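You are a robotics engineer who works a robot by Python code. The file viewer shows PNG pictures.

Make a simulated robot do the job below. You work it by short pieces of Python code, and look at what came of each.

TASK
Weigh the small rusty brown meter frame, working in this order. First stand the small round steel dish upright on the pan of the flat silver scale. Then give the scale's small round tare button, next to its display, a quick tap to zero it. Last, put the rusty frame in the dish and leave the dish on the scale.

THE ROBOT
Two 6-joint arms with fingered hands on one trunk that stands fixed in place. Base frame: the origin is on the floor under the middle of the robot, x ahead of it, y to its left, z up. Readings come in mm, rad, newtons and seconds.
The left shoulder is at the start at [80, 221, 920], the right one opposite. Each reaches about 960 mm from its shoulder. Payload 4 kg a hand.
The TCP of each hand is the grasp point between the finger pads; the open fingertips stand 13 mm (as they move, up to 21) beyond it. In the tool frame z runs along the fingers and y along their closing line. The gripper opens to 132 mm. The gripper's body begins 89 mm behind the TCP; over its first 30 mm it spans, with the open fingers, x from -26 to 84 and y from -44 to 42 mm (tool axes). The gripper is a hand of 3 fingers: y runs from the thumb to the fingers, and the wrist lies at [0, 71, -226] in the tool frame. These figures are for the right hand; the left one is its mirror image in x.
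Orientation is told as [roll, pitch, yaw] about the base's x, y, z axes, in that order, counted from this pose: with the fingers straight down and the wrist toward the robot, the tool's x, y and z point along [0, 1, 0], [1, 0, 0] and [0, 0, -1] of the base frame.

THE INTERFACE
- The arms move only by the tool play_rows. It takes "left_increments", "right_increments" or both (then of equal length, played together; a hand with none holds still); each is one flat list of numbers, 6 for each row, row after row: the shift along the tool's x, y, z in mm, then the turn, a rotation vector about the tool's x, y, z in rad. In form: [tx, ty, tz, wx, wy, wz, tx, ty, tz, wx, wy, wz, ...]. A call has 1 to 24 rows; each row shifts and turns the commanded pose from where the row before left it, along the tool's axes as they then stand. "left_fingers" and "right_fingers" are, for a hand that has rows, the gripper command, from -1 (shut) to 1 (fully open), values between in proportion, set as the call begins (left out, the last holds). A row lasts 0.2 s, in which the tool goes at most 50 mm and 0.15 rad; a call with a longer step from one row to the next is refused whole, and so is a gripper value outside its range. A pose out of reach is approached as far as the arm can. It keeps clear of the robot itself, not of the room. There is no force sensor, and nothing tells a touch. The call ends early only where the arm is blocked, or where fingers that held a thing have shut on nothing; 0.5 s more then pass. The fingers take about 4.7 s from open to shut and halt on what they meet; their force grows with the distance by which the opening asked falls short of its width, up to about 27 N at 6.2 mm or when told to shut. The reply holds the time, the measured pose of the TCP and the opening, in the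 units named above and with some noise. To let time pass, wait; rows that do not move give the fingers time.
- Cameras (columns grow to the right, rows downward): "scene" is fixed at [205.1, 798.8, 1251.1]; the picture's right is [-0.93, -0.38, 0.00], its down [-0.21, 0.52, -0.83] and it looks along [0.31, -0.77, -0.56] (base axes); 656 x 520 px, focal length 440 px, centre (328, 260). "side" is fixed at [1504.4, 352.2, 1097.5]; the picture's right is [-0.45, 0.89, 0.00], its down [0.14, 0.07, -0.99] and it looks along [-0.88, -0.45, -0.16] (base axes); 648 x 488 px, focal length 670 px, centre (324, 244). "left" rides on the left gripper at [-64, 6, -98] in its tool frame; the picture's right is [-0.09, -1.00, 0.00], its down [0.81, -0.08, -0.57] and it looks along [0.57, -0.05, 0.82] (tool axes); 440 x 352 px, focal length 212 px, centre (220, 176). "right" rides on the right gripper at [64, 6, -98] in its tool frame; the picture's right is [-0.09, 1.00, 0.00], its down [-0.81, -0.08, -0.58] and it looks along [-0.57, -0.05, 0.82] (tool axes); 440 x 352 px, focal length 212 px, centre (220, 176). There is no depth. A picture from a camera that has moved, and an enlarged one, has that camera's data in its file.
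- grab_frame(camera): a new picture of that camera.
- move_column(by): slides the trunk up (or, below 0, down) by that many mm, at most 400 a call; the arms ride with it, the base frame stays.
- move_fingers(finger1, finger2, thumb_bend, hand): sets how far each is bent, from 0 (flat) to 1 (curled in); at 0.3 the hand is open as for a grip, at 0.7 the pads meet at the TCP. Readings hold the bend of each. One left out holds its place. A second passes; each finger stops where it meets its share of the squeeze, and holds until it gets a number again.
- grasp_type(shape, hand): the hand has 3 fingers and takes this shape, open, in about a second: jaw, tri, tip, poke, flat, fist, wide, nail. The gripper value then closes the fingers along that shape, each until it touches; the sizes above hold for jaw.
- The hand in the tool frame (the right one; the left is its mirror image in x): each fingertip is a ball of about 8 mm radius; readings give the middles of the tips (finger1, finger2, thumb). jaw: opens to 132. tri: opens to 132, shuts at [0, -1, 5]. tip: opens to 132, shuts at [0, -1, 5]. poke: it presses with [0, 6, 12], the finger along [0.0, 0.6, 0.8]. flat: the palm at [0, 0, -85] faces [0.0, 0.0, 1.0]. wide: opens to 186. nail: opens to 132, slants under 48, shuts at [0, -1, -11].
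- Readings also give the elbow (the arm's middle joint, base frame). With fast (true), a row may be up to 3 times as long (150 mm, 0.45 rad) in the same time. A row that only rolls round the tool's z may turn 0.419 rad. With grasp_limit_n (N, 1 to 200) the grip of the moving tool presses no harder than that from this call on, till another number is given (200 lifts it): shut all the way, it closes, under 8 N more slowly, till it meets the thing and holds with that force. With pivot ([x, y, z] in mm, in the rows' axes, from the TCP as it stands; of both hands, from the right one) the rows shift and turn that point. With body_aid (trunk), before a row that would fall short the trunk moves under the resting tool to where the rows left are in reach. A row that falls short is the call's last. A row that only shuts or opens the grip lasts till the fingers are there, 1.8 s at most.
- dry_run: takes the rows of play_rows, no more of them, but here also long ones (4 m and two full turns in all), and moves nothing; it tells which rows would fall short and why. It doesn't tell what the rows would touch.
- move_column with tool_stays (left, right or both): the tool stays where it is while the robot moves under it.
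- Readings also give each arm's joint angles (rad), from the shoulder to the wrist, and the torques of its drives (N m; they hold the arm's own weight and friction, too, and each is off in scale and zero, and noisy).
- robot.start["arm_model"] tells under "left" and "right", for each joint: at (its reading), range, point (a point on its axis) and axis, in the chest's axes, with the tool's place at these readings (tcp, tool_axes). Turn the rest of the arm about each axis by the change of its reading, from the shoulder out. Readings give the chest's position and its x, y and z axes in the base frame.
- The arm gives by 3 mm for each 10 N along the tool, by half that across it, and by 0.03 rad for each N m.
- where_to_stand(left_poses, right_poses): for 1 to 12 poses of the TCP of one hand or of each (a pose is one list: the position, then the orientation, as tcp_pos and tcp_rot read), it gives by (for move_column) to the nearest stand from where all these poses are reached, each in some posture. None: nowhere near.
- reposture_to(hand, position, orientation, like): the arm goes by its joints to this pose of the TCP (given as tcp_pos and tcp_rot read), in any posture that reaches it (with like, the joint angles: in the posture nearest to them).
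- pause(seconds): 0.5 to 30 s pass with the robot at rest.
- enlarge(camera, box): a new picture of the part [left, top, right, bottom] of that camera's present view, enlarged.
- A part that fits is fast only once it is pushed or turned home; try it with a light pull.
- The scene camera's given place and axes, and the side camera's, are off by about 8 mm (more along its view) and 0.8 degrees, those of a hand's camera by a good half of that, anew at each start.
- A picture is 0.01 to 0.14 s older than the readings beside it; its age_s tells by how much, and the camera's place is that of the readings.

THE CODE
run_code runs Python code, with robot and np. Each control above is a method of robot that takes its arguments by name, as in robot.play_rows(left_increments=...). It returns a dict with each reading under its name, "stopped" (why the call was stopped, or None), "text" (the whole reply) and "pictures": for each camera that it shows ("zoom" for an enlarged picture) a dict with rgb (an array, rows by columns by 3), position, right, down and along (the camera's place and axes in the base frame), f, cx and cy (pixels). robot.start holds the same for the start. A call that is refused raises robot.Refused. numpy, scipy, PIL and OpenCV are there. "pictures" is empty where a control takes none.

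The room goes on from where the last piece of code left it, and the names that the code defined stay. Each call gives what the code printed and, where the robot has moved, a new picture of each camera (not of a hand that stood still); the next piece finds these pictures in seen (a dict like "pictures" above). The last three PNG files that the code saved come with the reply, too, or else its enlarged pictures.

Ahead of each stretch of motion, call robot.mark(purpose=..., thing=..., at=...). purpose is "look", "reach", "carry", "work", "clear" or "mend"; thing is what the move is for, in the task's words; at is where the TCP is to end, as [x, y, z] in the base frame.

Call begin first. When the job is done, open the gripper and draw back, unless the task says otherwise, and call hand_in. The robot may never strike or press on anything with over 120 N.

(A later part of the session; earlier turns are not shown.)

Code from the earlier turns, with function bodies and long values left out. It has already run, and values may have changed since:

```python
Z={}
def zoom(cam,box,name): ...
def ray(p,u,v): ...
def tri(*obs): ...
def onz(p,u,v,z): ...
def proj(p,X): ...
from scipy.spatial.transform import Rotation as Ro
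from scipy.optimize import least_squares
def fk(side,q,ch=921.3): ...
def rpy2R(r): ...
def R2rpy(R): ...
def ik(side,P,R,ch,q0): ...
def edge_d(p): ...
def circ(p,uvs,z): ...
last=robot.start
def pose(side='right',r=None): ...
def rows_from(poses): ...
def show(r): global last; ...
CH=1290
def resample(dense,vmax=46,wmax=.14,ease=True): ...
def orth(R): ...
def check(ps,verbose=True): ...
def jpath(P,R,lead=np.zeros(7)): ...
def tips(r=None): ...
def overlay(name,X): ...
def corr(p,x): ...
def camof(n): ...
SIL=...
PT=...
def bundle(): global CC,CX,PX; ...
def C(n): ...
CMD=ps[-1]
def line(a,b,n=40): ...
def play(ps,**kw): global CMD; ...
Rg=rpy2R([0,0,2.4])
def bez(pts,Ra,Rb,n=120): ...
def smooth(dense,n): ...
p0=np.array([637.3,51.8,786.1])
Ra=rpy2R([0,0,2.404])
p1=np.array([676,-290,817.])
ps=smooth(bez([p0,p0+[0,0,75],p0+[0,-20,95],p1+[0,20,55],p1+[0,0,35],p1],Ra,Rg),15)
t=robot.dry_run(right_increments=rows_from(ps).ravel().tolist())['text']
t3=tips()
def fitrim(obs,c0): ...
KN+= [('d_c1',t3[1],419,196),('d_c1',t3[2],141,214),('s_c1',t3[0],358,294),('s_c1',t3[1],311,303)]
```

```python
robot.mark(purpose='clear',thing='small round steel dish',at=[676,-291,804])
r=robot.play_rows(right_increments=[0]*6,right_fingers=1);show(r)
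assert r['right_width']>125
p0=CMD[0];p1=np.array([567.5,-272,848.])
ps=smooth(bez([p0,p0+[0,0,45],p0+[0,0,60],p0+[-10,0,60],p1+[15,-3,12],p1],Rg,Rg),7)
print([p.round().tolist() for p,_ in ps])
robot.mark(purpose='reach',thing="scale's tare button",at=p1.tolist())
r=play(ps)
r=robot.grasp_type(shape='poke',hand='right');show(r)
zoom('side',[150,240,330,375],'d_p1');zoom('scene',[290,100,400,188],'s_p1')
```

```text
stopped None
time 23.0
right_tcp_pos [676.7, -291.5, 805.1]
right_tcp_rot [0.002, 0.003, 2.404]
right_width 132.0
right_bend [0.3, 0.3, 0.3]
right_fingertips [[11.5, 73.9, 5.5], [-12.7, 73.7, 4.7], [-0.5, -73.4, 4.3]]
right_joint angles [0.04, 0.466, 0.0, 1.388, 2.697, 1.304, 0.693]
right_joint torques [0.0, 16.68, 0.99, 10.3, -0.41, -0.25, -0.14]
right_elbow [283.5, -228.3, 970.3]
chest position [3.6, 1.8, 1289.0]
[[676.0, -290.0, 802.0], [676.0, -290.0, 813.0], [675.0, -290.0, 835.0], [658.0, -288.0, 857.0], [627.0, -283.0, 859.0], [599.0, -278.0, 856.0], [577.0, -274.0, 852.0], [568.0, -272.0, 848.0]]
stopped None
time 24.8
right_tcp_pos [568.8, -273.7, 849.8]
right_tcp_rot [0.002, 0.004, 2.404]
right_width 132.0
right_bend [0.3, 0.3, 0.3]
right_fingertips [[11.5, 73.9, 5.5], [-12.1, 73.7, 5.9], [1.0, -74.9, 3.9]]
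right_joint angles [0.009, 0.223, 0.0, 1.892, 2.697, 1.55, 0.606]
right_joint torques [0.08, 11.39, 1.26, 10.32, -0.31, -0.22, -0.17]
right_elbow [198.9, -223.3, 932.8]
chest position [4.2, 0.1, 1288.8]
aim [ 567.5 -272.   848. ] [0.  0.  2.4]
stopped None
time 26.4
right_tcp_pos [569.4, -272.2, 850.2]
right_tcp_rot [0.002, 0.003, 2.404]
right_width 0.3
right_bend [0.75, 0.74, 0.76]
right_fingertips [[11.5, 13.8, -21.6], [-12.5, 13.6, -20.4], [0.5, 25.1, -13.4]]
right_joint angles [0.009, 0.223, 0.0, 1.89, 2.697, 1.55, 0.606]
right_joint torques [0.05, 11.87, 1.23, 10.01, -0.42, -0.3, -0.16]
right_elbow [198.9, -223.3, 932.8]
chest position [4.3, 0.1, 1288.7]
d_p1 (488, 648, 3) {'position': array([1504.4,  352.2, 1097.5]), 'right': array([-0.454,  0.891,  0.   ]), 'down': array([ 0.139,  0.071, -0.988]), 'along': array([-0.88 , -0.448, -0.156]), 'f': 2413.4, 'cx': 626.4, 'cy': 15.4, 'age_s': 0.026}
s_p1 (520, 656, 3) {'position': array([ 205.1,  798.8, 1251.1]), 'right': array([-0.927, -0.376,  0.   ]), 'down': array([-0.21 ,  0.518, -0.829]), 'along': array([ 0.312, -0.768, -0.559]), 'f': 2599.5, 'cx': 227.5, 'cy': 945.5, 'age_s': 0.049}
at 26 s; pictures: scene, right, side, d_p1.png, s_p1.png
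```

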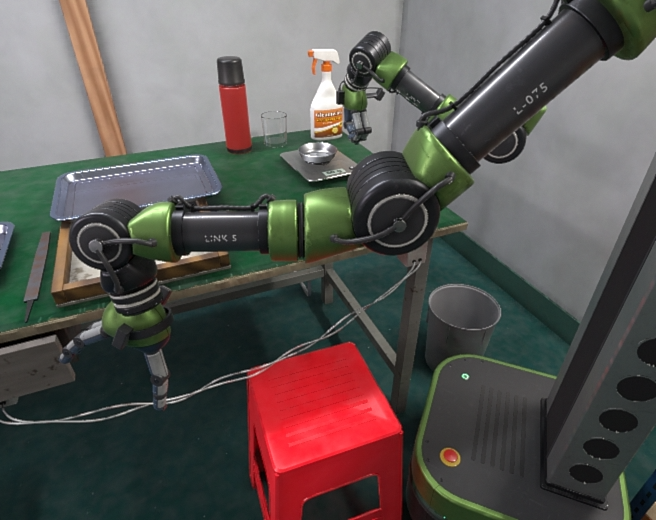

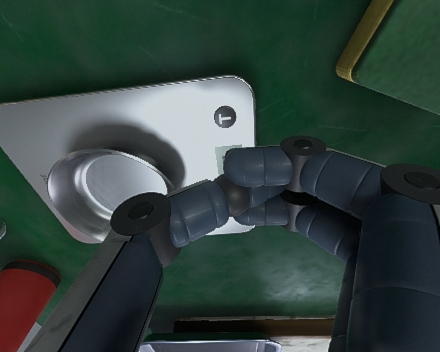

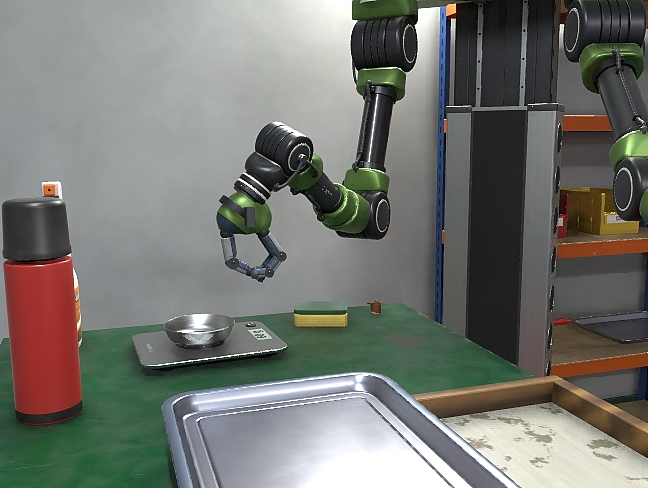

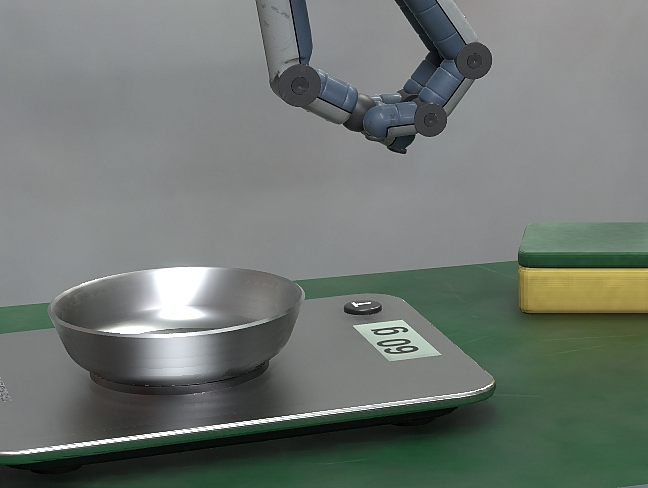

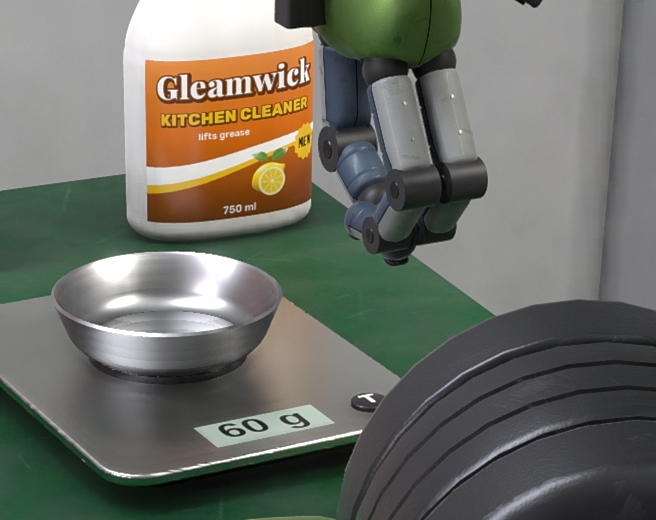

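```python
import time;time.sleep(2)
r=robot.grab_frame(camera='right');print(r['text']);print(last['text'])
zoom('side',[215,235,295,295],'d_p2');zoom('right',[170,90,330,218],'h_p2')
```

```text
taken
time: 26.4
left_tcp_pos: [654.3, 519.3, 745.8]
left_tcp_rot: [0.181, -0.466, 0.086]
left_width: 131.9
left_shape: jaw
left_bend: [0.3, 0.3, 0.3]
left_fingertips: [[-10.8, 74.1, 4.9], [11.2, 74.1, 6.0], [-0.2, -74.7, 4.1]]
left_joint angles: [0.442, 0.634, 0.0, 0.955, -0.216, -1.763, -0.278]
left_joint torques: [0.85, 22.05, 2.66, 4.61, -0.17, 0.02, -0.14]
left_elbow: [307.3, 328.8, 1009.9]
right_tcp_pos: [569.4, -272.2, 850.2]
right_tcp_rot: [0.002, 0.003, 2.404]
right_width: 0.3
right_shape: poke
right_bend: [0.75, 0.74, 0.76]
right_fingertips: [[11.5, 13.8, -21.6], [-12.5, 13.6, -20.4], [0.5, 25.1, -13.4]]
right_joint angles: [0.009, 0.223, 0.0, 1.89, 2.697, 1.55, 0.606]
right_joint torques: [0.05, 11.87, 1.23, 10.01, -0.42, -0.3, -0.16]
right_elbow: [198.9, -223.3, 932.8]
trunk travel left (down, up): [-543.0, 297.0]
chest position: [4.3, 0.1, 1288.7]
chest axes: [[1.0, 0.0, -0.0029], [0.0, 1.0, -0.0007], [0.0029, 0.0007, 1.0]]
d_p2 (488, 648, 3) {'position': array([1504.4,  352.2, 1097.5]), 'right': array([-0.454,  0.891,  0.   ]), 'down': array([ 0.139,  0.071, -0.988]), 'along': array([-0.88 , -0.448, -0.156]), 'f': 5430.1, 'cx': 882.9, 'cy': 73.9, 'age_s': 0.026}
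h_p2 (352, 440, 3) {'position': array([ 521.1, -315.9,  947. ]), 'right': array([-0.676,  0.737, -0.005]), 'down': array([0.602, 0.555, 0.574]), 'along': array([ 0.426,  0.385, -0.819]), 'f': 582.2, 'cx': 137.5, 'cy': 236.5, 'age_s': 0.037}
at 26 s; pictures: d_p2.png, h_p2.png
```

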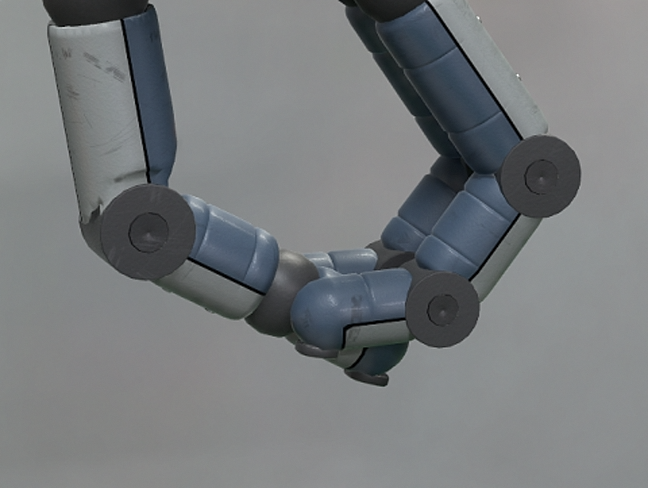

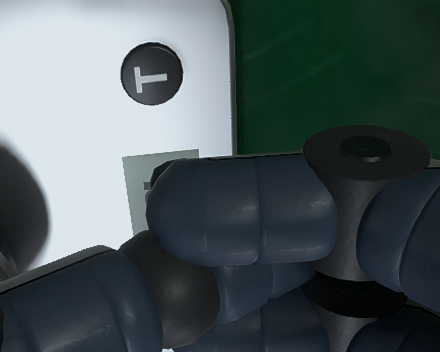

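```python
L4=last;t4=tips()
PT['button'].append(('h_p2',151.5,74))
SIL.append(('h_p2',t4[0],7.9,[(146,215),(155,182),(180,161),(157,245),(185,263)]))
bundle()
def intool(n,u,v,x,r=None):
    p,R=pose('right',r);o,d=ray(C(n),u,v);o=R.T@(o-p);d=R.T@d
    return o+d*(x-o[0])/d[0]
for nm,u,v,x in [('nail tip',384,386,.5),('nail mid',368,384,.5),('nail back',348,375,.5),('f2 nail',322,357,-12),('f2 centre',328,312,-12),('f2 knuckle',443,348,-18),('thumb knuckle',149,231,-9)]: print(nm,intool('d_p2',u,v,x))
print(circ(C('h_p2'),[(121,74),(183,74),(152,105),(152,43)],PX['button'][2]))
zoom('side',[235,313,267,337],'d_b');overlay('d_b',[PX['button'],np.r_[PX['button'][:2],779.6]])
```

```text
[[ 0.294 -3.628 -9.179 -0.013  0.003 -0.   ]
 [-1.974  1.445 13.688  0.     0.001  0.005]
 [ 3.692  2.949  7.158  0.002 -0.002  0.003]] rms 0.4520243591799322 1.451973080039549
button [ 563.5 -268.9  781.7] [0.6 0.6 0.6]
ftop [ 338.5 -132.3  790. ] [0.9 1.  1. ]
fbase [ 338.4 -132.5  763.6] [1.  1.  1.1]
fh1 [ 338.  -116.9  786.1] [1. 1. 1.]
fh2 [ 338.7 -147.8  781.8] [0.8 0.8 1. ]
d1 [ 628.  -212.6  779.5] [0.6 0.7 0.5]
d2 [ 610.4 -197.   779.6] [0.6 0.6 0.5]
d3 [ 570.8 -242.1  779.5] [0.5 0.6 0.6]
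d4 [ 588.9 -257.4  779.8] [0.5 0.6 0.6]
{'dish': array([635.688,  51.437, 791.374,  54.917])} [0.418 0.387 0.423 0.224]
nail tip [ 0.5   28.497 -2.514]
nail mid [ 0.5   25.045 -3.215]
nail back [ 0.5   20.766 -5.474]
f2 nail [-12.     11.941 -12.469]
f2 centre [-12.     13.386 -21.815]
f2 knuckle [-18.     36.096 -13.689]
thumb knuckle [ -9.    -22.992 -40.746]
(array([ 563.1, -268.2,    8.9]), np.float64(0.1))
d_b (488, 648, 3) {'position': array([1504.4,  352.2, 1097.5]), 'right': array([-0.454,  0.891,  0.   ]), 'down': array([ 0.139,  0.071, -0.988]), 'along': array([-0.88 , -0.448, -0.156]), 'f': 10726.2, 'cx': 1492.0, 'cy': -1052.0, 'age_s': 0.026}
d_b [ 563.5 -268.9  781.7] 318.1 220.2
d_b [ 563.5 -268.9  779.6] 318.5 238.9
at 26 s; pictures: d_b.png
```

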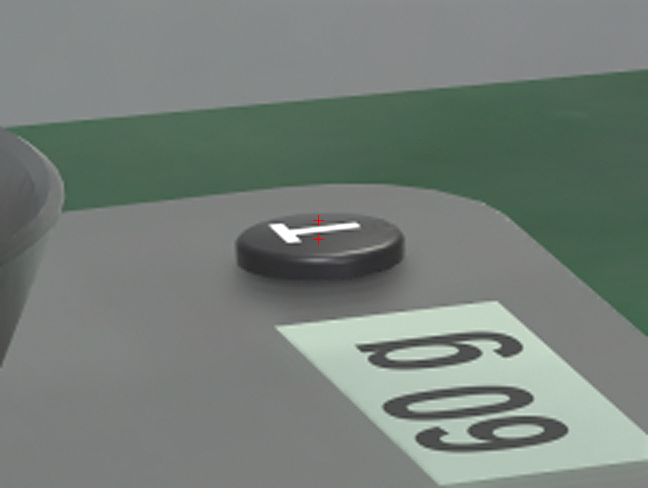

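```python
p1=np.array([581.3,-284.7,786.5]);p0=CMD[0]
ps=smooth(bez([p0,p0+[8,-8,-15],p1+[0,0,25],p1],Rg,Rg),4)
robot.mark(purpose='reach',thing="scale's tare button",at=[583,-286,788])
r=play(ps)
zoom('side',[215,290,287,344],'d_p3');zoom('right',[190,110,330,222],'h_p3');zoom('scene',[315,135,375,183],'s_p3');print(tips())
```

```text
stopped None
time 27.7
right_tcp_pos [580.6, -287.1, 786.9]
right_tcp_rot [0.002, 0.003, 2.404]
right_width 0.3
right_bend [0.75, 0.75, 0.86]
right_fingertips [[11.9, 15.0, -23.8], [-11.9, 15.0, -23.5], [0.9, 24.9, -17.0]]
right_joint angles [0.04, 0.201, 0.0, 1.728, 2.705, 1.374, 0.66]
right_joint torques [-0.58, 11.34, 1.25, 11.2, -0.46, -0.36, -0.09]
right_elbow [190.8, -223.4, 929.5]
chest position [4.3, 0.0, 1288.8]
aim [ 581.3 -284.7  786.5] [0.  0.  2.4]
d_p3 (488, 648, 3) {'position': array([1504.4,  352.2, 1097.5]), 'right': array([-0.454,  0.891,  0.   ]), 'down': array([ 0.139,  0.071, -0.988]), 'along': array([-0.88 , -0.448, -0.156]), 'f': 6033.5, 'cx': 981.0, 'cy': -413.0, 'age_s': 0.043}
h_p3 (352, 440, 3) {'position': array([ 532.6, -330. ,  885. ]), 'right': array([-0.675,  0.737, -0.003]), 'down': array([0.603, 0.554, 0.574]), 'along': array([ 0.425,  0.386, -0.819]), 'f': 665.4, 'cx': 94.3, 'cy': 207.4, 'age_s': 0.054}
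s_p3 (520, 656, 3) {'position': array([ 205.1,  798.8, 1251.1]), 'right': array([-0.927, -0.376,  0.   ]), 'down': array([-0.21 ,  0.518, -0.829]), 'along': array([ 0.312, -0.768, -0.559]), 'f': 4765.8, 'cx': 143.8, 'cy': 1354.2, 'age_s': 0.033}
[[ 561.475 -285.736  810.679]
 [ 577.481 -268.123  810.331]
 [ 561.552 -270.961  803.827]]
at 28 s; pictures: scene, right, side, d_p3.png, h_p3.png, s_p3.png
```

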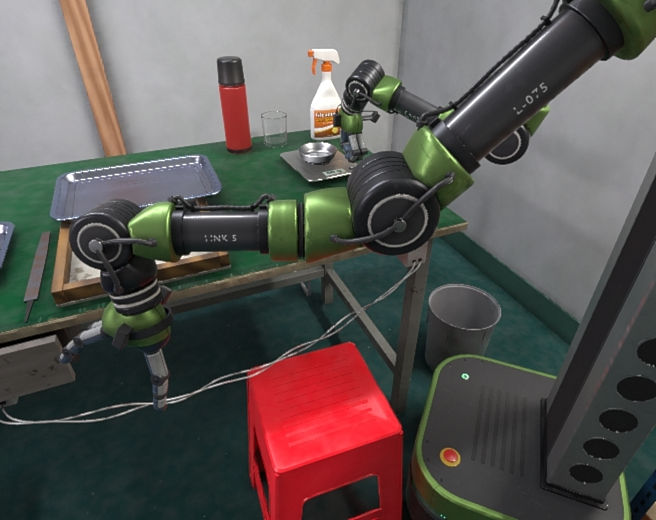

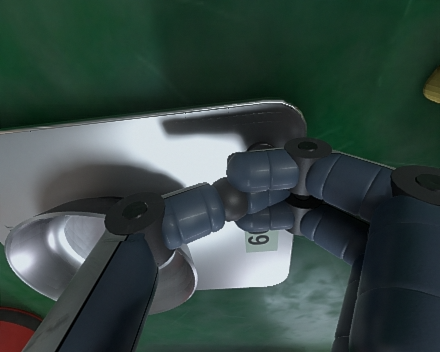

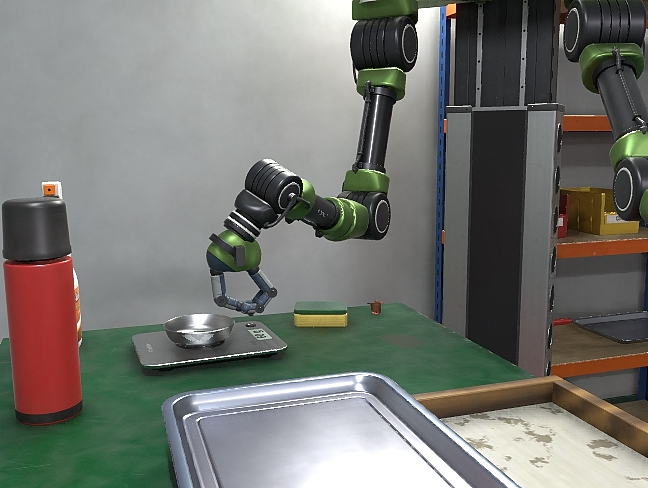

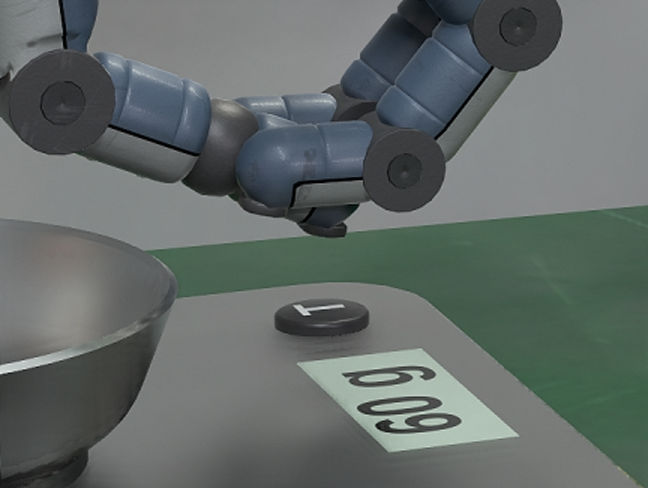

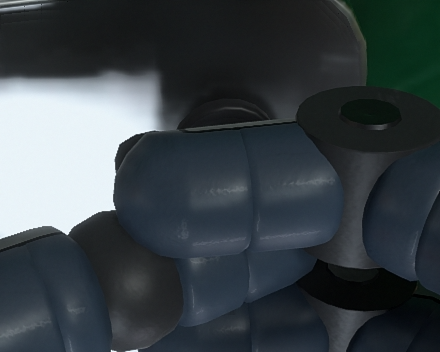

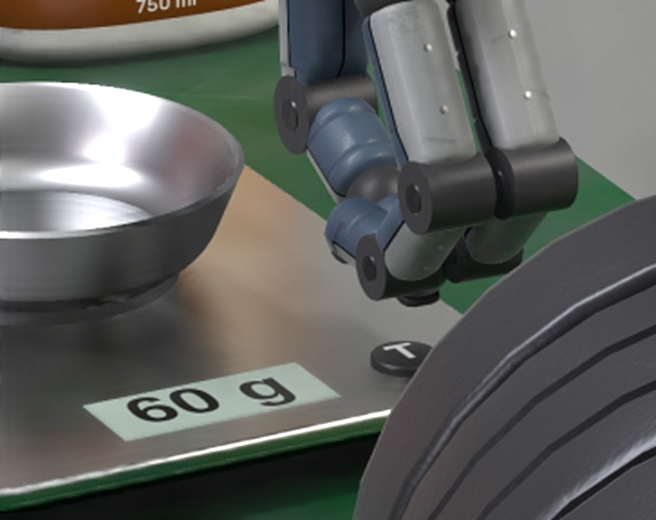

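```python
for nm,u,v,x in [('nail',335,237,.9),('f2 nail',275,217,-12),('f2 knuckle',404,211,-18),('thumb knuckle',62,102,-9)]: print(nm,intool('d_p3',u,v,x))
dc,e=fitrim([('d_p1',[(48,311),(305,293),(190,267),(160,337),(250,326),(100,280)]),('s_p1',[(51,295),(284,289),(170,252),(160,335)])],[675,-290,809]);print(dc,e)
p,R=pose();dt=R.T@(dc[:3]-p-[1.5,2,0]);gap=np.hypot(dt[0]+10,dt[1]+33)-55;print(dt,gap)
assert gap>4
b=CMD[0]+[1.5,2,0]
robot.mark(purpose='work',thing="scale's tare button",at=[582,-285,772])
r=play([CMD]+[(b+d,Rg) for d in np.array([[0,0,-10],[0,0,-18],[0,0,-18.2],[0,0,-2],[-4,3,28],[-14,10,52]])])
zoom('side',[185,280,305,370],'d_p4');zoom('scene',[290,130,370,194],'s_p4')
```

```text
nail [ 0.9   28.728 -7.784]
f2 nail [-12.     13.961 -16.333]
f2 knuckle [-18.     37.167 -16.737]
thumb knuckle [ -9.    -24.96  -41.149]
[ 674.103 -291.572  808.965    0.009   -0.003] 0.7858206375760138
[-57.039 -72.509 -21.961] 6.430123800613714
stopped None
time 29.5
right_tcp_pos [571.2, -273.1, 840.4]
right_tcp_rot [0.002, 0.004, 2.404]
right_width 0.3
right_bend [0.75, 0.74, 0.86]
right_fingertips [[11.9, 15.0, -23.8], [-11.9, 15.0, -23.5], [-0.9, 25.0, -18.7]]
right_joint angles [0.012, 0.216, 0.0, 1.869, 2.698, 1.524, 0.616]
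right_joint torques [-0.33, 12.31, 1.04, 9.52, -0.43, -0.24, -0.23]
right_elbow [197.5, -221.5, 931.2]
chest position [4.3, 0.1, 1288.7]
aim [ 568.8 -272.7  838.5] [0.  0.  2.4]
d_p4 (488, 648, 3) {'position': array([1504.4,  352.2, 1097.5]), 'right': array([-0.454,  0.891,  0.   ]), 'down': array([ 0.139,  0.071, -0.988]), 'along': array([-0.88 , -0.448, -0.156]), 'f': 3620.1, 'cx': 750.6, 'cy': -193.4, 'age_s': 0.026}
s_p4 (520, 656, 3) {'position': array([ 205.1,  798.8, 1251.1]), 'right': array([-0.927, -0.376,  0.   ]), 'down': array([-0.21 ,  0.518, -0.829]), 'along': array([ 0.312, -0.768, -0.559]), 'f': 3574.4, 'cx': 311.8, 'cy': 1056.2, 'age_s': 0.049}
at 29 s; pictures: scene, right, side, d_p4.png, s_p4.png
```

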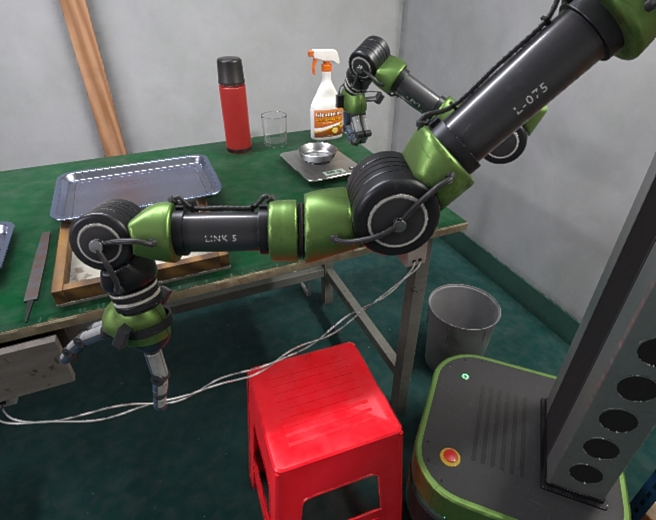

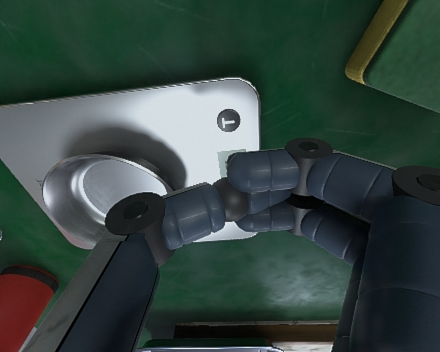

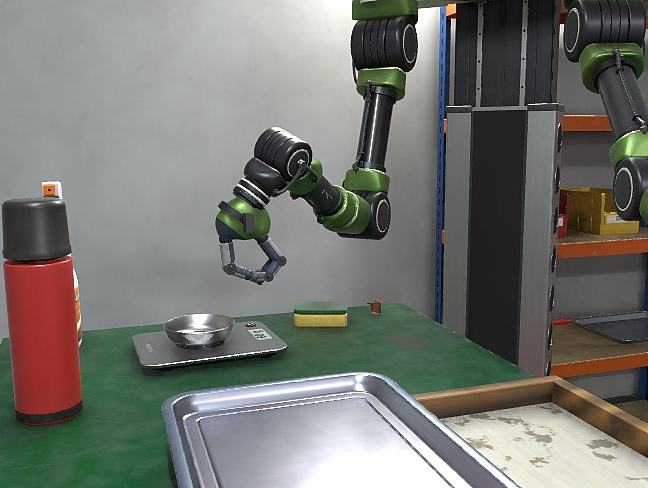

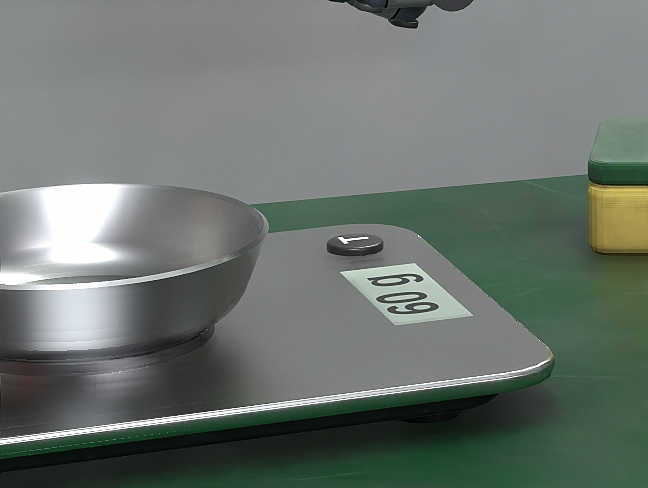

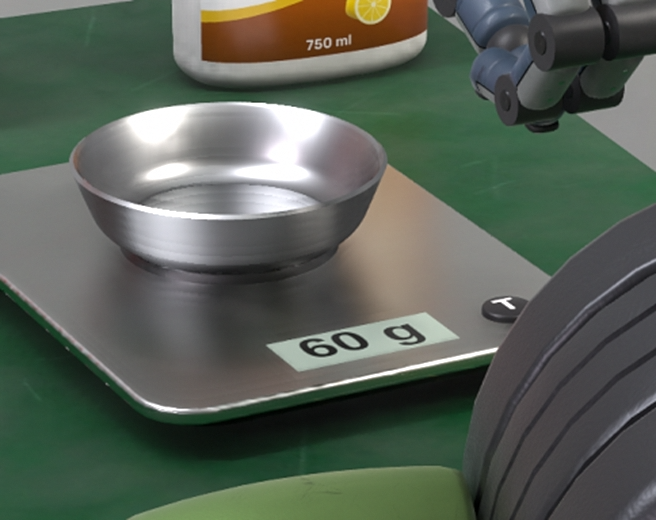

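```python
r=robot.pause(seconds=1.0);show(r)
zoom('side',[185,260,305,350],'d_p5')
```

```text
stopped None
time 30.5
right_tcp_pos [571.2, -273.2, 840.2]
right_tcp_rot [0.002, 0.003, 2.404]
right_width 0.3
right_bend [0.75, 0.74, 0.86]
right_fingertips [[11.9, 15.0, -23.8], [-11.9, 15.0, -23.5], [-0.9, 25.0, -18.7]]
right_joint angles [0.012, 0.218, 0.0, 1.868, 2.698, 1.524, 0.616]
right_joint torques [-0.14, 11.57, 1.23, 10.29, -0.36, -0.34, -0.15]
right_elbow [197.5, -221.5, 931.2]
chest position [4.3, 0.1, 1288.7]
d_p5 (488, 648, 3) {'position': array([1504.4,  352.2, 1097.5]), 'right': array([-0.454,  0.891,  0.   ]), 'down': array([ 0.139,  0.071, -0.988]), 'along': array([-0.88 , -0.448, -0.156]), 'f': 3620.1, 'cx': 750.6, 'cy': -85.4, 'age_s': 0.026}
at 30 s; pictures: scene, side, d_p5.png
```

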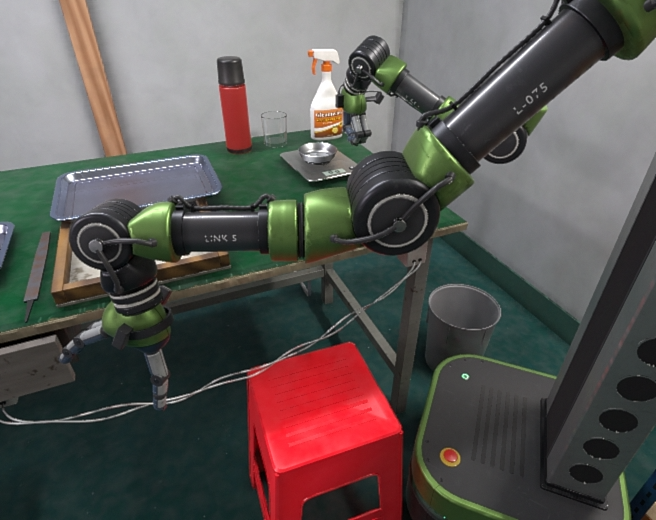

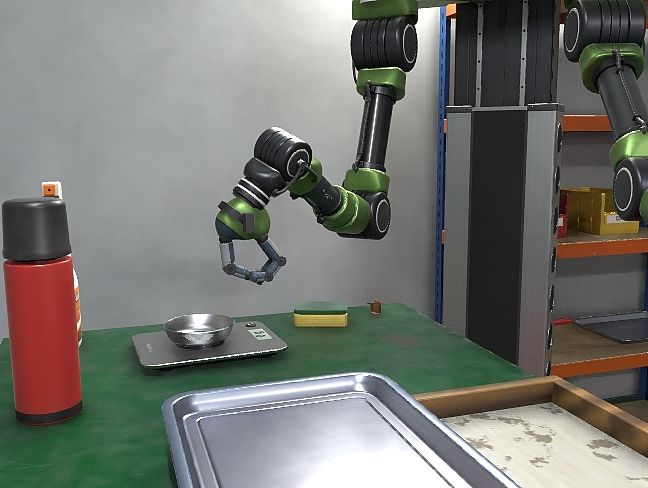

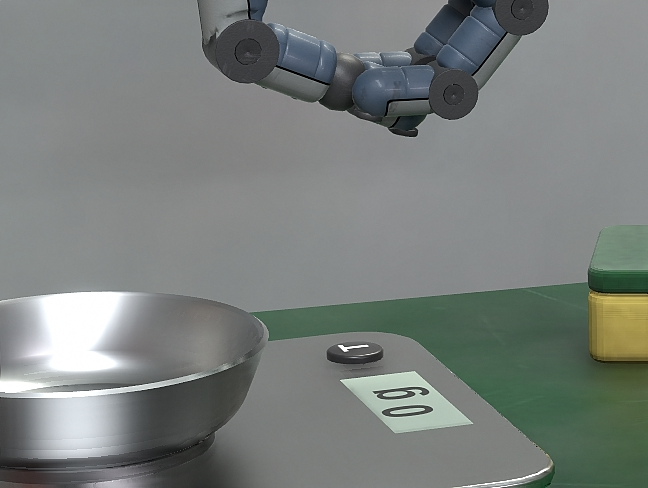

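```python
for yaw in [2.95,3.0,3.05,3.1]:
    print(yaw,[ik('right',np.array([338.5,-132.5,z]),rpy2R([0,0,yaw]),CH,last['right_joint angles']) for z in [825,780]])
Rf=rpy2R([0,0,3.04]);p0=CMD[0];p1=np.array([337.5,-132,820.])
ps=smooth(bez([p0,p0+[-60,40,20],p1+[25,-10,55],p1],Rg,Rf),10)
rows=rows_from(ps);print([p.round().tolist() for p,_ in ps],np.abs(rows[:,5]).max())
t=robot.dry_run(right_increments=rows_from(ps+[(p1-[0,0,42],Rf)]).ravel().tolist())['text'];print(t)
if 'fall short' not in t:
    robot.mark(purpose='reach',thing='small rusty brown meter frame',at=[338,-132,781])
    r=robot.grasp_type(shape='jaw',hand='right');show(r)
    r=play(ps,right_fingers=-0.36)
    zoom('right',[160,70,280,166],'h_f1');zoom('side',[340,270,412,324],'d_f1')
```

```text
2.95 [(array([-0.489, -0.385,  0.   ,  2.43 ,  2.723,  1.475,  0.597]), np.float64(4.702684113584442e-13)), (array([-0.489, -0.426,  0.   ,  2.32 ,  2.713,  1.338,  0.66 ]), np.float64(4.2612749781510363e-13))]
3.0 [(array([-0.475, -0.392,  0.   ,  2.434,  2.758,  1.451,  0.546]), np.float64(3.3514508220375134e-13)), (array([-0.476, -0.433,  0.   ,  2.324,  2.747,  1.312,  0.604]), np.float64(1.0311345554688598e-11))]
3.05 [(array([-0.462, -0.398,  0.   ,  2.438,  2.793,  1.429,  0.493]), np.float64(9.735531515495908e-12)), (array([-0.462, -0.438,  0.   ,  2.328,  2.782,  1.288,  0.547]), np.float64(7.954052475483686e-12))]
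3.1 [(array([-0.447, -0.403,  0.   ,  2.442,  2.831,  1.409,  0.439]), np.float64(2.647478961969084e-13)), (array([-0.447, -0.444,  0.   ,  2.331,  2.82 ,  1.265,  0.487]), np.float64(9.434029984286165e-12))]
[[569.0, -273.0, 838.0], [560.0, -267.0, 841.0], [541.0, -255.0, 846.0], [515.0, -238.0, 851.0], [484.0, -219.0, 855.0], [451.0, -198.0, 857.0], [417.0, -177.0, 856.0], [385.0, -158.0, 852.0], [359.0, -143.0, 842.0], [343.0, -135.0, 829.0], [338.0, -132.0, 820.0]] 0.1160302342984933
every row is in reach
right fingertips at the last pose, as now bent (base frame): [[323.0, -144.0, 802.0], [324.0, -120.0, 802.0], [312.0, -130.0, 796.0]]
stopped None
time 31.4
right_tcp_pos [571.2, -273.2, 840.1]
right_tcp_rot [0.002, 0.003, 2.404]
right_width 131.6
right_bend [0.31, 0.3, 0.17]
right_fingertips [[12.1, 72.8, 5.2], [-12.2, 73.2, 6.2], [-0.2, -69.9, 7.2]]
right_joint angles [0.012, 0.218, 0.0, 1.868, 2.698, 1.524, 0.616]
right_joint torques [-0.19, 11.91, 0.83, 9.86, -0.39, -0.33, -0.13]
right_elbow [197.5, -221.5, 931.2]
chest position [4.3, 0.0, 1288.7]
stopped None
time 34.0
right_tcp_pos [337.4, -132.3, 820.1]
right_tcp_rot [-0.001, 0.004, 3.041]
right_width 42.7
right_bend [0.57, 0.57, 0.57]
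right_fingertips [[11.8, 29.1, 5.3], [-11.8, 28.8, 4.9], [-0.8, -30.1, 3.3]]
right_joint angles [-0.471, -0.419, 0.0, 2.44, 2.779, 1.412, 0.515]
right_joint torques [-0.36, -1.17, 0.96, 9.77, -0.36, -0.4, -0.2]
right_elbow [-25.2, -276.6, 931.4]
chest position [2.4, 0.2, 1291.1]
aim [ 337.5 -132.   820. ] [0.   0.   3.04]
h_f1 (352, 440, 3) {'position': array([ 323.8, -198. ,  916.8]), 'right': array([-0.981,  0.193, -0.004]), 'down': array([0.156, 0.804, 0.574]), 'along': array([ 0.114,  0.563, -0.819]), 'f': 776.3, 'cx': 220.0, 'cy': 388.7, 'age_s': 0.037}
d_f1 (488, 648, 3) {'position': array([1504.4,  352.2, 1097.5]), 'right': array([-0.454,  0.891,  0.   ]), 'down': array([ 0.139,  0.071, -0.988]), 'along': array([-0.88 , -0.448, -0.156]), 'f': 6033.5, 'cx': -144.0, 'cy': -233.0, 'age_s': 0.026}
at 34 s; pictures: scene, right, side, h_f1.png, d_f1.png
```

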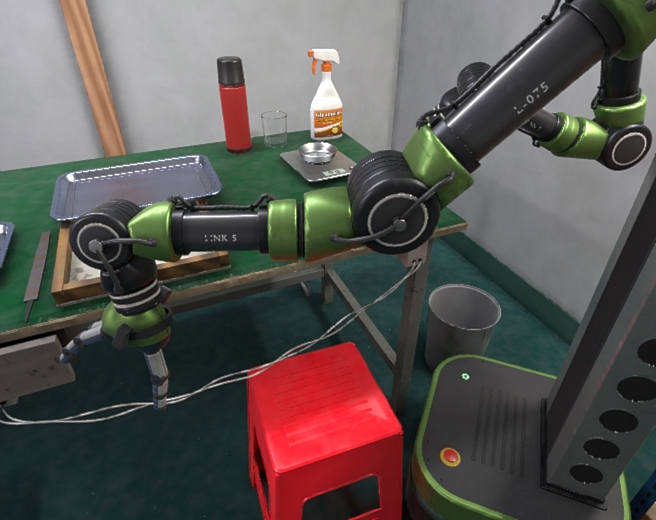

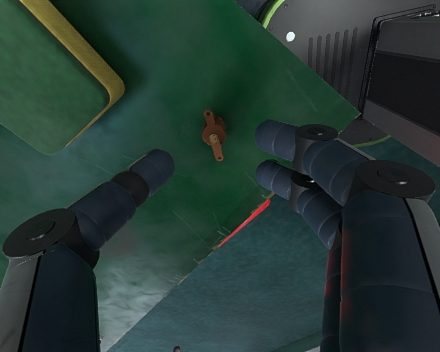

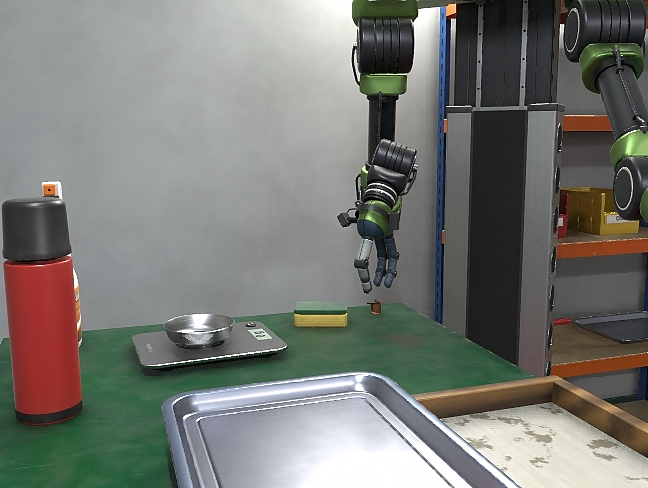

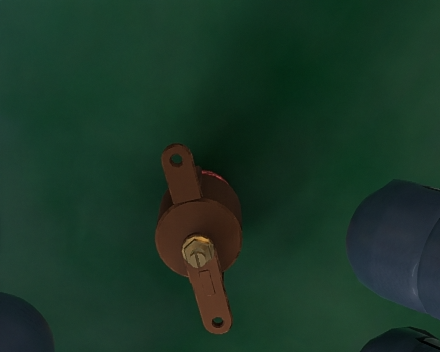

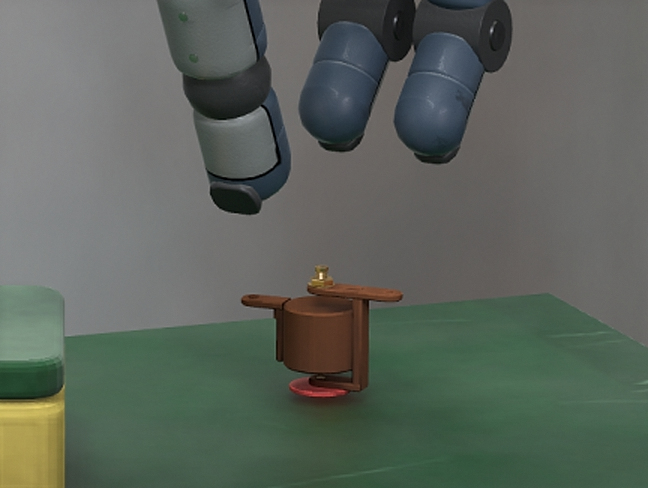

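```python
L5=last;t5=tips();Z['h5']=seen['right']
print([proj(C('d_f1'),x).round() for x in t5])
KN+=[('d_f1',t5[0],334,108),('d_f1',t5[1],429,119),('d_f1',t5[2],250,163)]
PT['ftop'].append(('h_f1',198,259));PT['fh1'].append(('h_f1',218,322));PT['fh2'].append(('h_f1',176,159))
bundle()
c=PX['ftop']
for nm,v in [('cyl top',212),('cyl bottom',312),('disc',355)]:
    o,d=ray(C('d_frame2'),319,v);s=((c-o)[:2]@d[:2])/(d[:2]@d[:2]);print(nm,o+s*d)
print(circ(C('h_f1'),[(155,238),(242,238),(205,199),(175,273),(228,267)],781.5))
```

```text
[array([340., 120.]), array([437., 130.]), array([259., 168.])]
[[  2.898  -2.03  -12.481  -0.013  -0.      0.005]
 [ -3.465  -3.213  13.618  -0.005   0.003   0.007]
 [  3.823   2.825   7.203   0.     -0.003   0.001]] rms 0.5226986441651417 1.4250068105703289
button [ 563.5 -268.7  781. ] [0.5 0.6 0.5]
ftop [ 337.6 -132.3  787.9] [0.6 0.6 0.6]
fbase [ 337.8 -132.1  761.6] [0.7 0.7 0.6]
fh1 [ 337.1 -116.9  784. ] [0.6 0.6 0.6]
fh2 [ 338.1 -147.8  779.7] [0.5 0.5 0.6]
d1 [ 628.1 -212.6  779.1] [0.6 0.7 0.5]
d2 [ 610.5 -196.9  779.1] [0.6 0.6 0.5]
d3 [ 570.7 -242.   778.8] [0.5 0.6 0.5]
d4 [ 588.9 -257.3  779.2] [0.5 0.6 0.5]
{'dish': array([636.12 ,  51.609, 791.184,  55.003])} [0.39  0.378 0.395 0.211]
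cyl top [ 337.493 -131.991  778.965]
cyl bottom [ 337.467 -131.929  766.669]
disc [ 337.456 -131.902  761.369]
(array([ 337.4, -134.2,    7.9]), np.float64(0.2))
at 34 s; pictures: none, as the robot has not moved
```

```python
robot.mark(purpose='reach',thing='small rusty brown meter frame',at=[338,-132,779])
r=play([CMD]+[(np.array([338.3,-132,z]),Rf) for z in [808,792,782,778.5]],right_fingers=-0.5)
zoom('right',[160,100,280,196],'h_f2');zoom('side',[340,280,412,334],'d_f2');print(tips())
```

```text
stopped None
time 35.2
right_tcp_pos [339.6, -133.5, 779.1]
right_tcp_rot [0.004, -0.001, 3.041]
right_width 31.3
right_bend [0.6, 0.6, 0.61]
right_fingertips [[12.0, 23.5, 5.7], [-12.2, 24.4, 6.2], [-0.1, -25.3, 3.7]]
right_joint angles [-0.468, -0.445, 0.0, 2.334, 2.77, 1.292, 0.56]
right_joint torques [-0.07, -1.39, 1.08, 10.93, -0.29, -0.37, -0.14]
right_elbow [-33.8, -279.7, 938.1]
chest position [2.4, 0.2, 1291.1]
aim [ 338.3 -132.   778.5] [0.   0.   3.04]
h_f2 (352, 440, 3) {'position': array([ 327.1, -195.8,  874.9]), 'right': array([-0.981,  0.192, -0.001]), 'down': array([0.157, 0.804, 0.573]), 'along': array([ 0.111,  0.562, -0.819]), 'f': 776.3, 'cx': 220.0, 'cy': 278.7, 'age_s': 0.054}
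d_f2 (488, 648, 3) {'position': array([1504.4,  352.2, 1097.5]), 'right': array([-0.454,  0.891,  0.   ]), 'down': array([ 0.139,  0.071, -0.988]), 'along': array([-0.88 , -0.448, -0.156]), 'f': 6033.5, 'cx': -144.0, 'cy': -323.0, 'age_s': 0.043}
[[ 315.006 -143.101  773.472]
 [ 316.54  -118.935  772.876]
 [ 364.777 -135.956  775.374]]
at 35 s; pictures: scene, right, side, h_f2.png, d_f2.png
```

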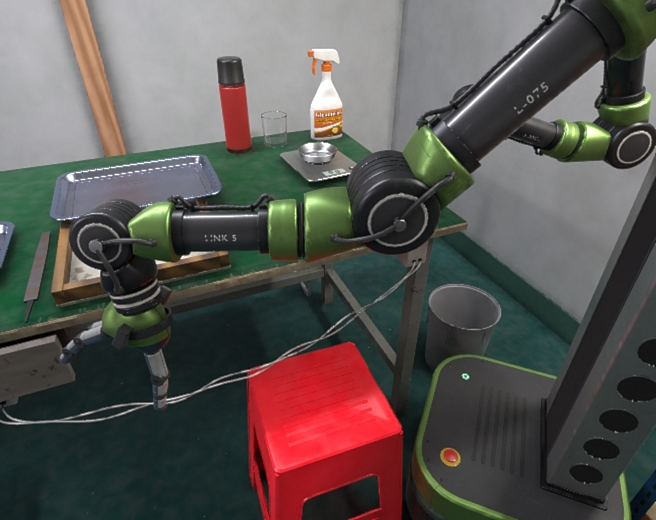

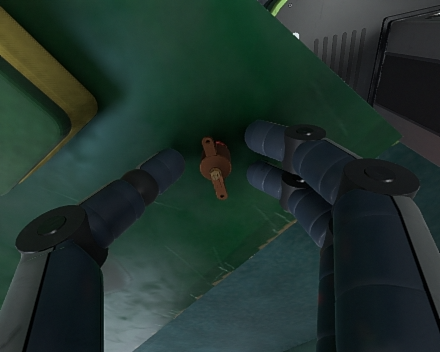

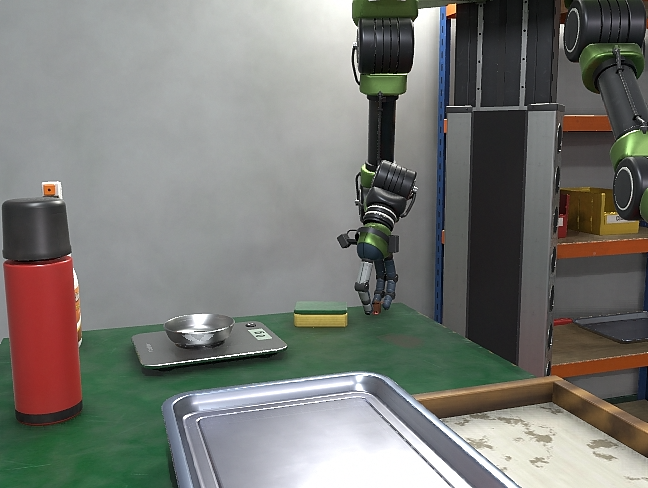

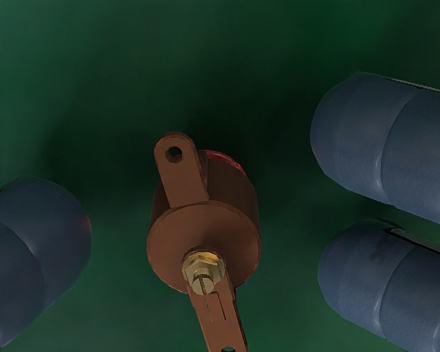

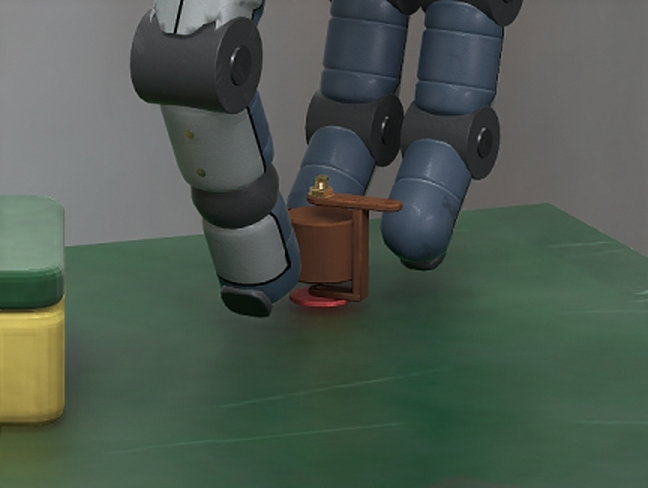

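```python
robot.mark(purpose='reach',thing='small rusty brown meter frame',at=[339,-133,779])
r=robot.play_rows(right_increments=[0]*6,right_fingers=-1,grasp_limit_n=7);show(r)
zoom('right',[160,110,280,206],'h_f3');zoom('side',[340,280,412,334],'d_f3');print(tips())
```

```text
stopped None
time 37.0
right_tcp_pos [339.5, -133.5, 779.2]
right_tcp_rot [0.004, -0.001, 3.041]
right_width 4.4
right_bend [0.69, 0.68, 0.67]
right_fingertips [[12.3, 8.7, 5.8], [-12.1, 11.3, 6.0], [0.4, -12.7, 3.9]]
right_joint angles [-0.468, -0.445, 0.0, 2.334, 2.77, 1.29, 0.56]
right_joint torques [0.1, -1.33, 0.95, 10.78, -0.33, -0.31, -0.19]
right_elbow [-33.8, -279.7, 938.1]
chest position [2.4, 0.2, 1291.0]
h_f3 (352, 440, 3) {'position': array([ 327. , -195.8,  874.9]), 'right': array([-0.982,  0.192, -0.001]), 'down': array([0.156, 0.804, 0.573]), 'along': array([ 0.111,  0.563, -0.819]), 'f': 776.3, 'cx': 220.0, 'cy': 242.0, 'age_s': 0.054}
d_f3 (488, 648, 3) {'position': array([1504.4,  352.2, 1097.5]), 'right': array([-0.454,  0.891,  0.   ]), 'down': array([ 0.139,  0.071, -0.988]), 'along': array([-0.88 , -0.448, -0.156]), 'f': 6033.5, 'cx': -144.0, 'cy': -323.0, 'age_s': 0.042}
[[ 329.601 -144.887  773.458]
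 [ 329.464 -120.35   773.163]
 [ 352.09  -135.188  775.289]]
at 37 s; pictures: scene, right, side, h_f3.png, d_f3.png
```

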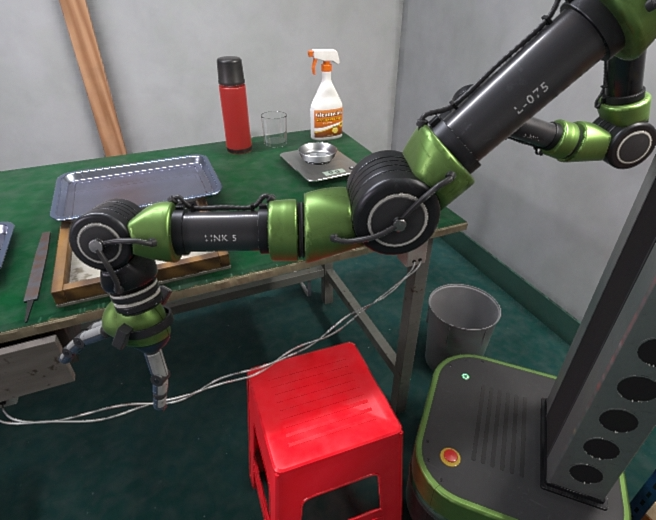

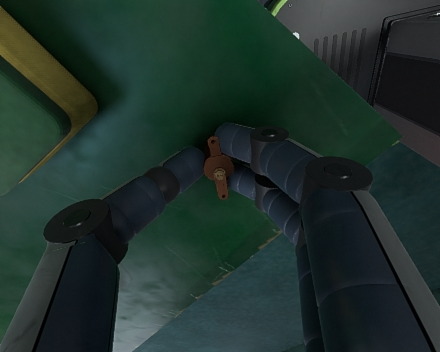

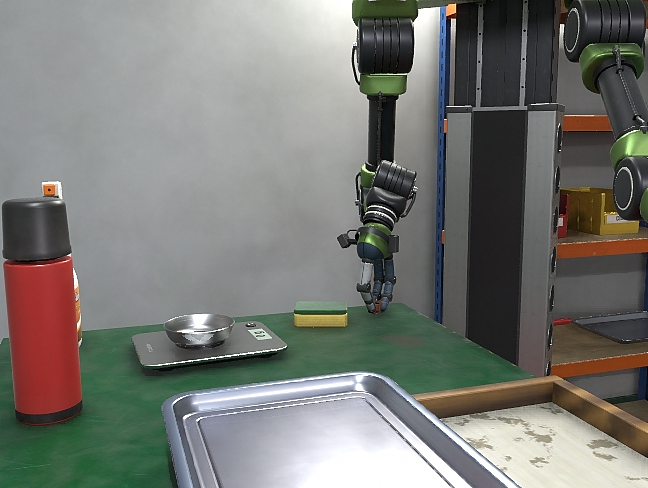

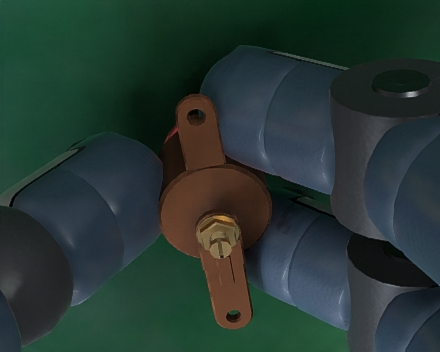

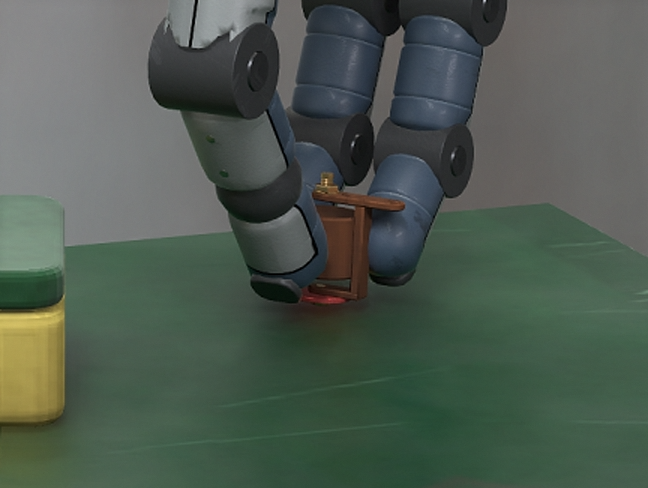

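```python
Rd=rpy2R([0,0,2.48]);p0=CMD[0];p1=np.array([676,-291.3,814.])
ps=smooth(bez([p0,p0+[0,0,85],p0+[20,-10,110],p1+[-20,10,85],p1+[0,0,65],p1],Rf,Rd),16)
rows=rows_from(ps);print([p.round().tolist() for p,_ in ps],np.linalg.norm(rows[:,:3],axis=1).max())
t=robot.dry_run(right_increments=rows.ravel().tolist())['text'];print(t)
if 'fall short' not in t:
    robot.mark(purpose='carry',thing='small rusty brown meter frame',at=[676,-292,805])
    r=play(ps)
    zoom('right',[160,110,280,206],'h_f4');zoom('side',[155,285,247,354],'d_f4');zoom('scene',[290,128,356,181],'s_f4')
```

```text
[[338.0, -132.0, 778.0], [338.0, -132.0, 787.0], [340.0, -133.0, 804.0], [347.0, -136.0, 826.0], [366.0, -145.0, 847.0], [394.0, -158.0, 861.0], [427.0, -174.0, 870.0], [462.0, -190.0, 877.0], [499.0, -208.0, 880.0], [536.0, -225.0, 881.0], [572.0, -242.0, 881.0], [606.0, -258.0, 877.0], [636.0, -272.0, 870.0], [660.0, -284.0, 858.0], [673.0, -290.0, 839.0], [676.0, -291.0, 823.0], [676.0, -291.0, 814.0]] 40.94599105029527
every row is in reach
right fingertips at the last pose, as now bent (base frame): [[662.0, -296.0, 808.0], [675.0, -276.0, 808.0], [687.0, -300.0, 810.0]]
stopped None
time 40.8
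right_tcp_pos [676.5, -292.6, 814.7]
right_tcp_rot [0.002, 0.0, 2.479]
right_width 5.2
right_bend [0.69, 0.68, 0.67]
right_fingertips [[12.0, 8.9, 5.0], [-12.1, 11.3, 6.0], [0.4, -12.7, 3.9]]
right_joint angles [0.052, 0.466, 0.0, 1.426, 2.752, 1.309, 0.599]
right_joint torques [-0.57, 17.22, 0.95, 10.28, -0.44, -0.23, -0.12]
right_elbow [279.7, -233.2, 972.0]
chest position [5.2, 0.8, 1288.9]
aim [ 676.  -291.3  814. ] [0.   0.   2.48]
h_f4 (352, 440, 3) {'position': array([ 633. , -338.3,  912.5]), 'right': array([-0.729,  0.684,  0.003]), 'down': array([0.561, 0.595, 0.576]), 'along': array([ 0.392,  0.422, -0.818]), 'f': 776.3, 'cx': 220.0, 'cy': 242.0, 'age_s': 0.054}
d_f4 (488, 648, 3) {'position': array([1504.4,  352.2, 1097.5]), 'right': array([-0.454,  0.891,  0.   ]), 'down': array([ 0.139,  0.071, -0.988]), 'along': array([-0.88 , -0.448, -0.156]), 'f': 4721.8, 'cx': 1190.3, 'cy': -287.8, 'age_s': 0.042}
s_f4 (520, 656, 3) {'position': array([ 205.1,  798.8, 1251.1]), 'right': array([-0.927, -0.376,  0.   ]), 'down': array([-0.21 ,  0.518, -0.829]), 'along': array([ 0.312, -0.768, -0.559]), 'f': 4316.2, 'cx': 377.1, 'cy': 1295.1, 'age_s': 0.032}
at 41 s; pictures: scene, right, side, h_f4.png, d_f4.png, s_f4.png
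```

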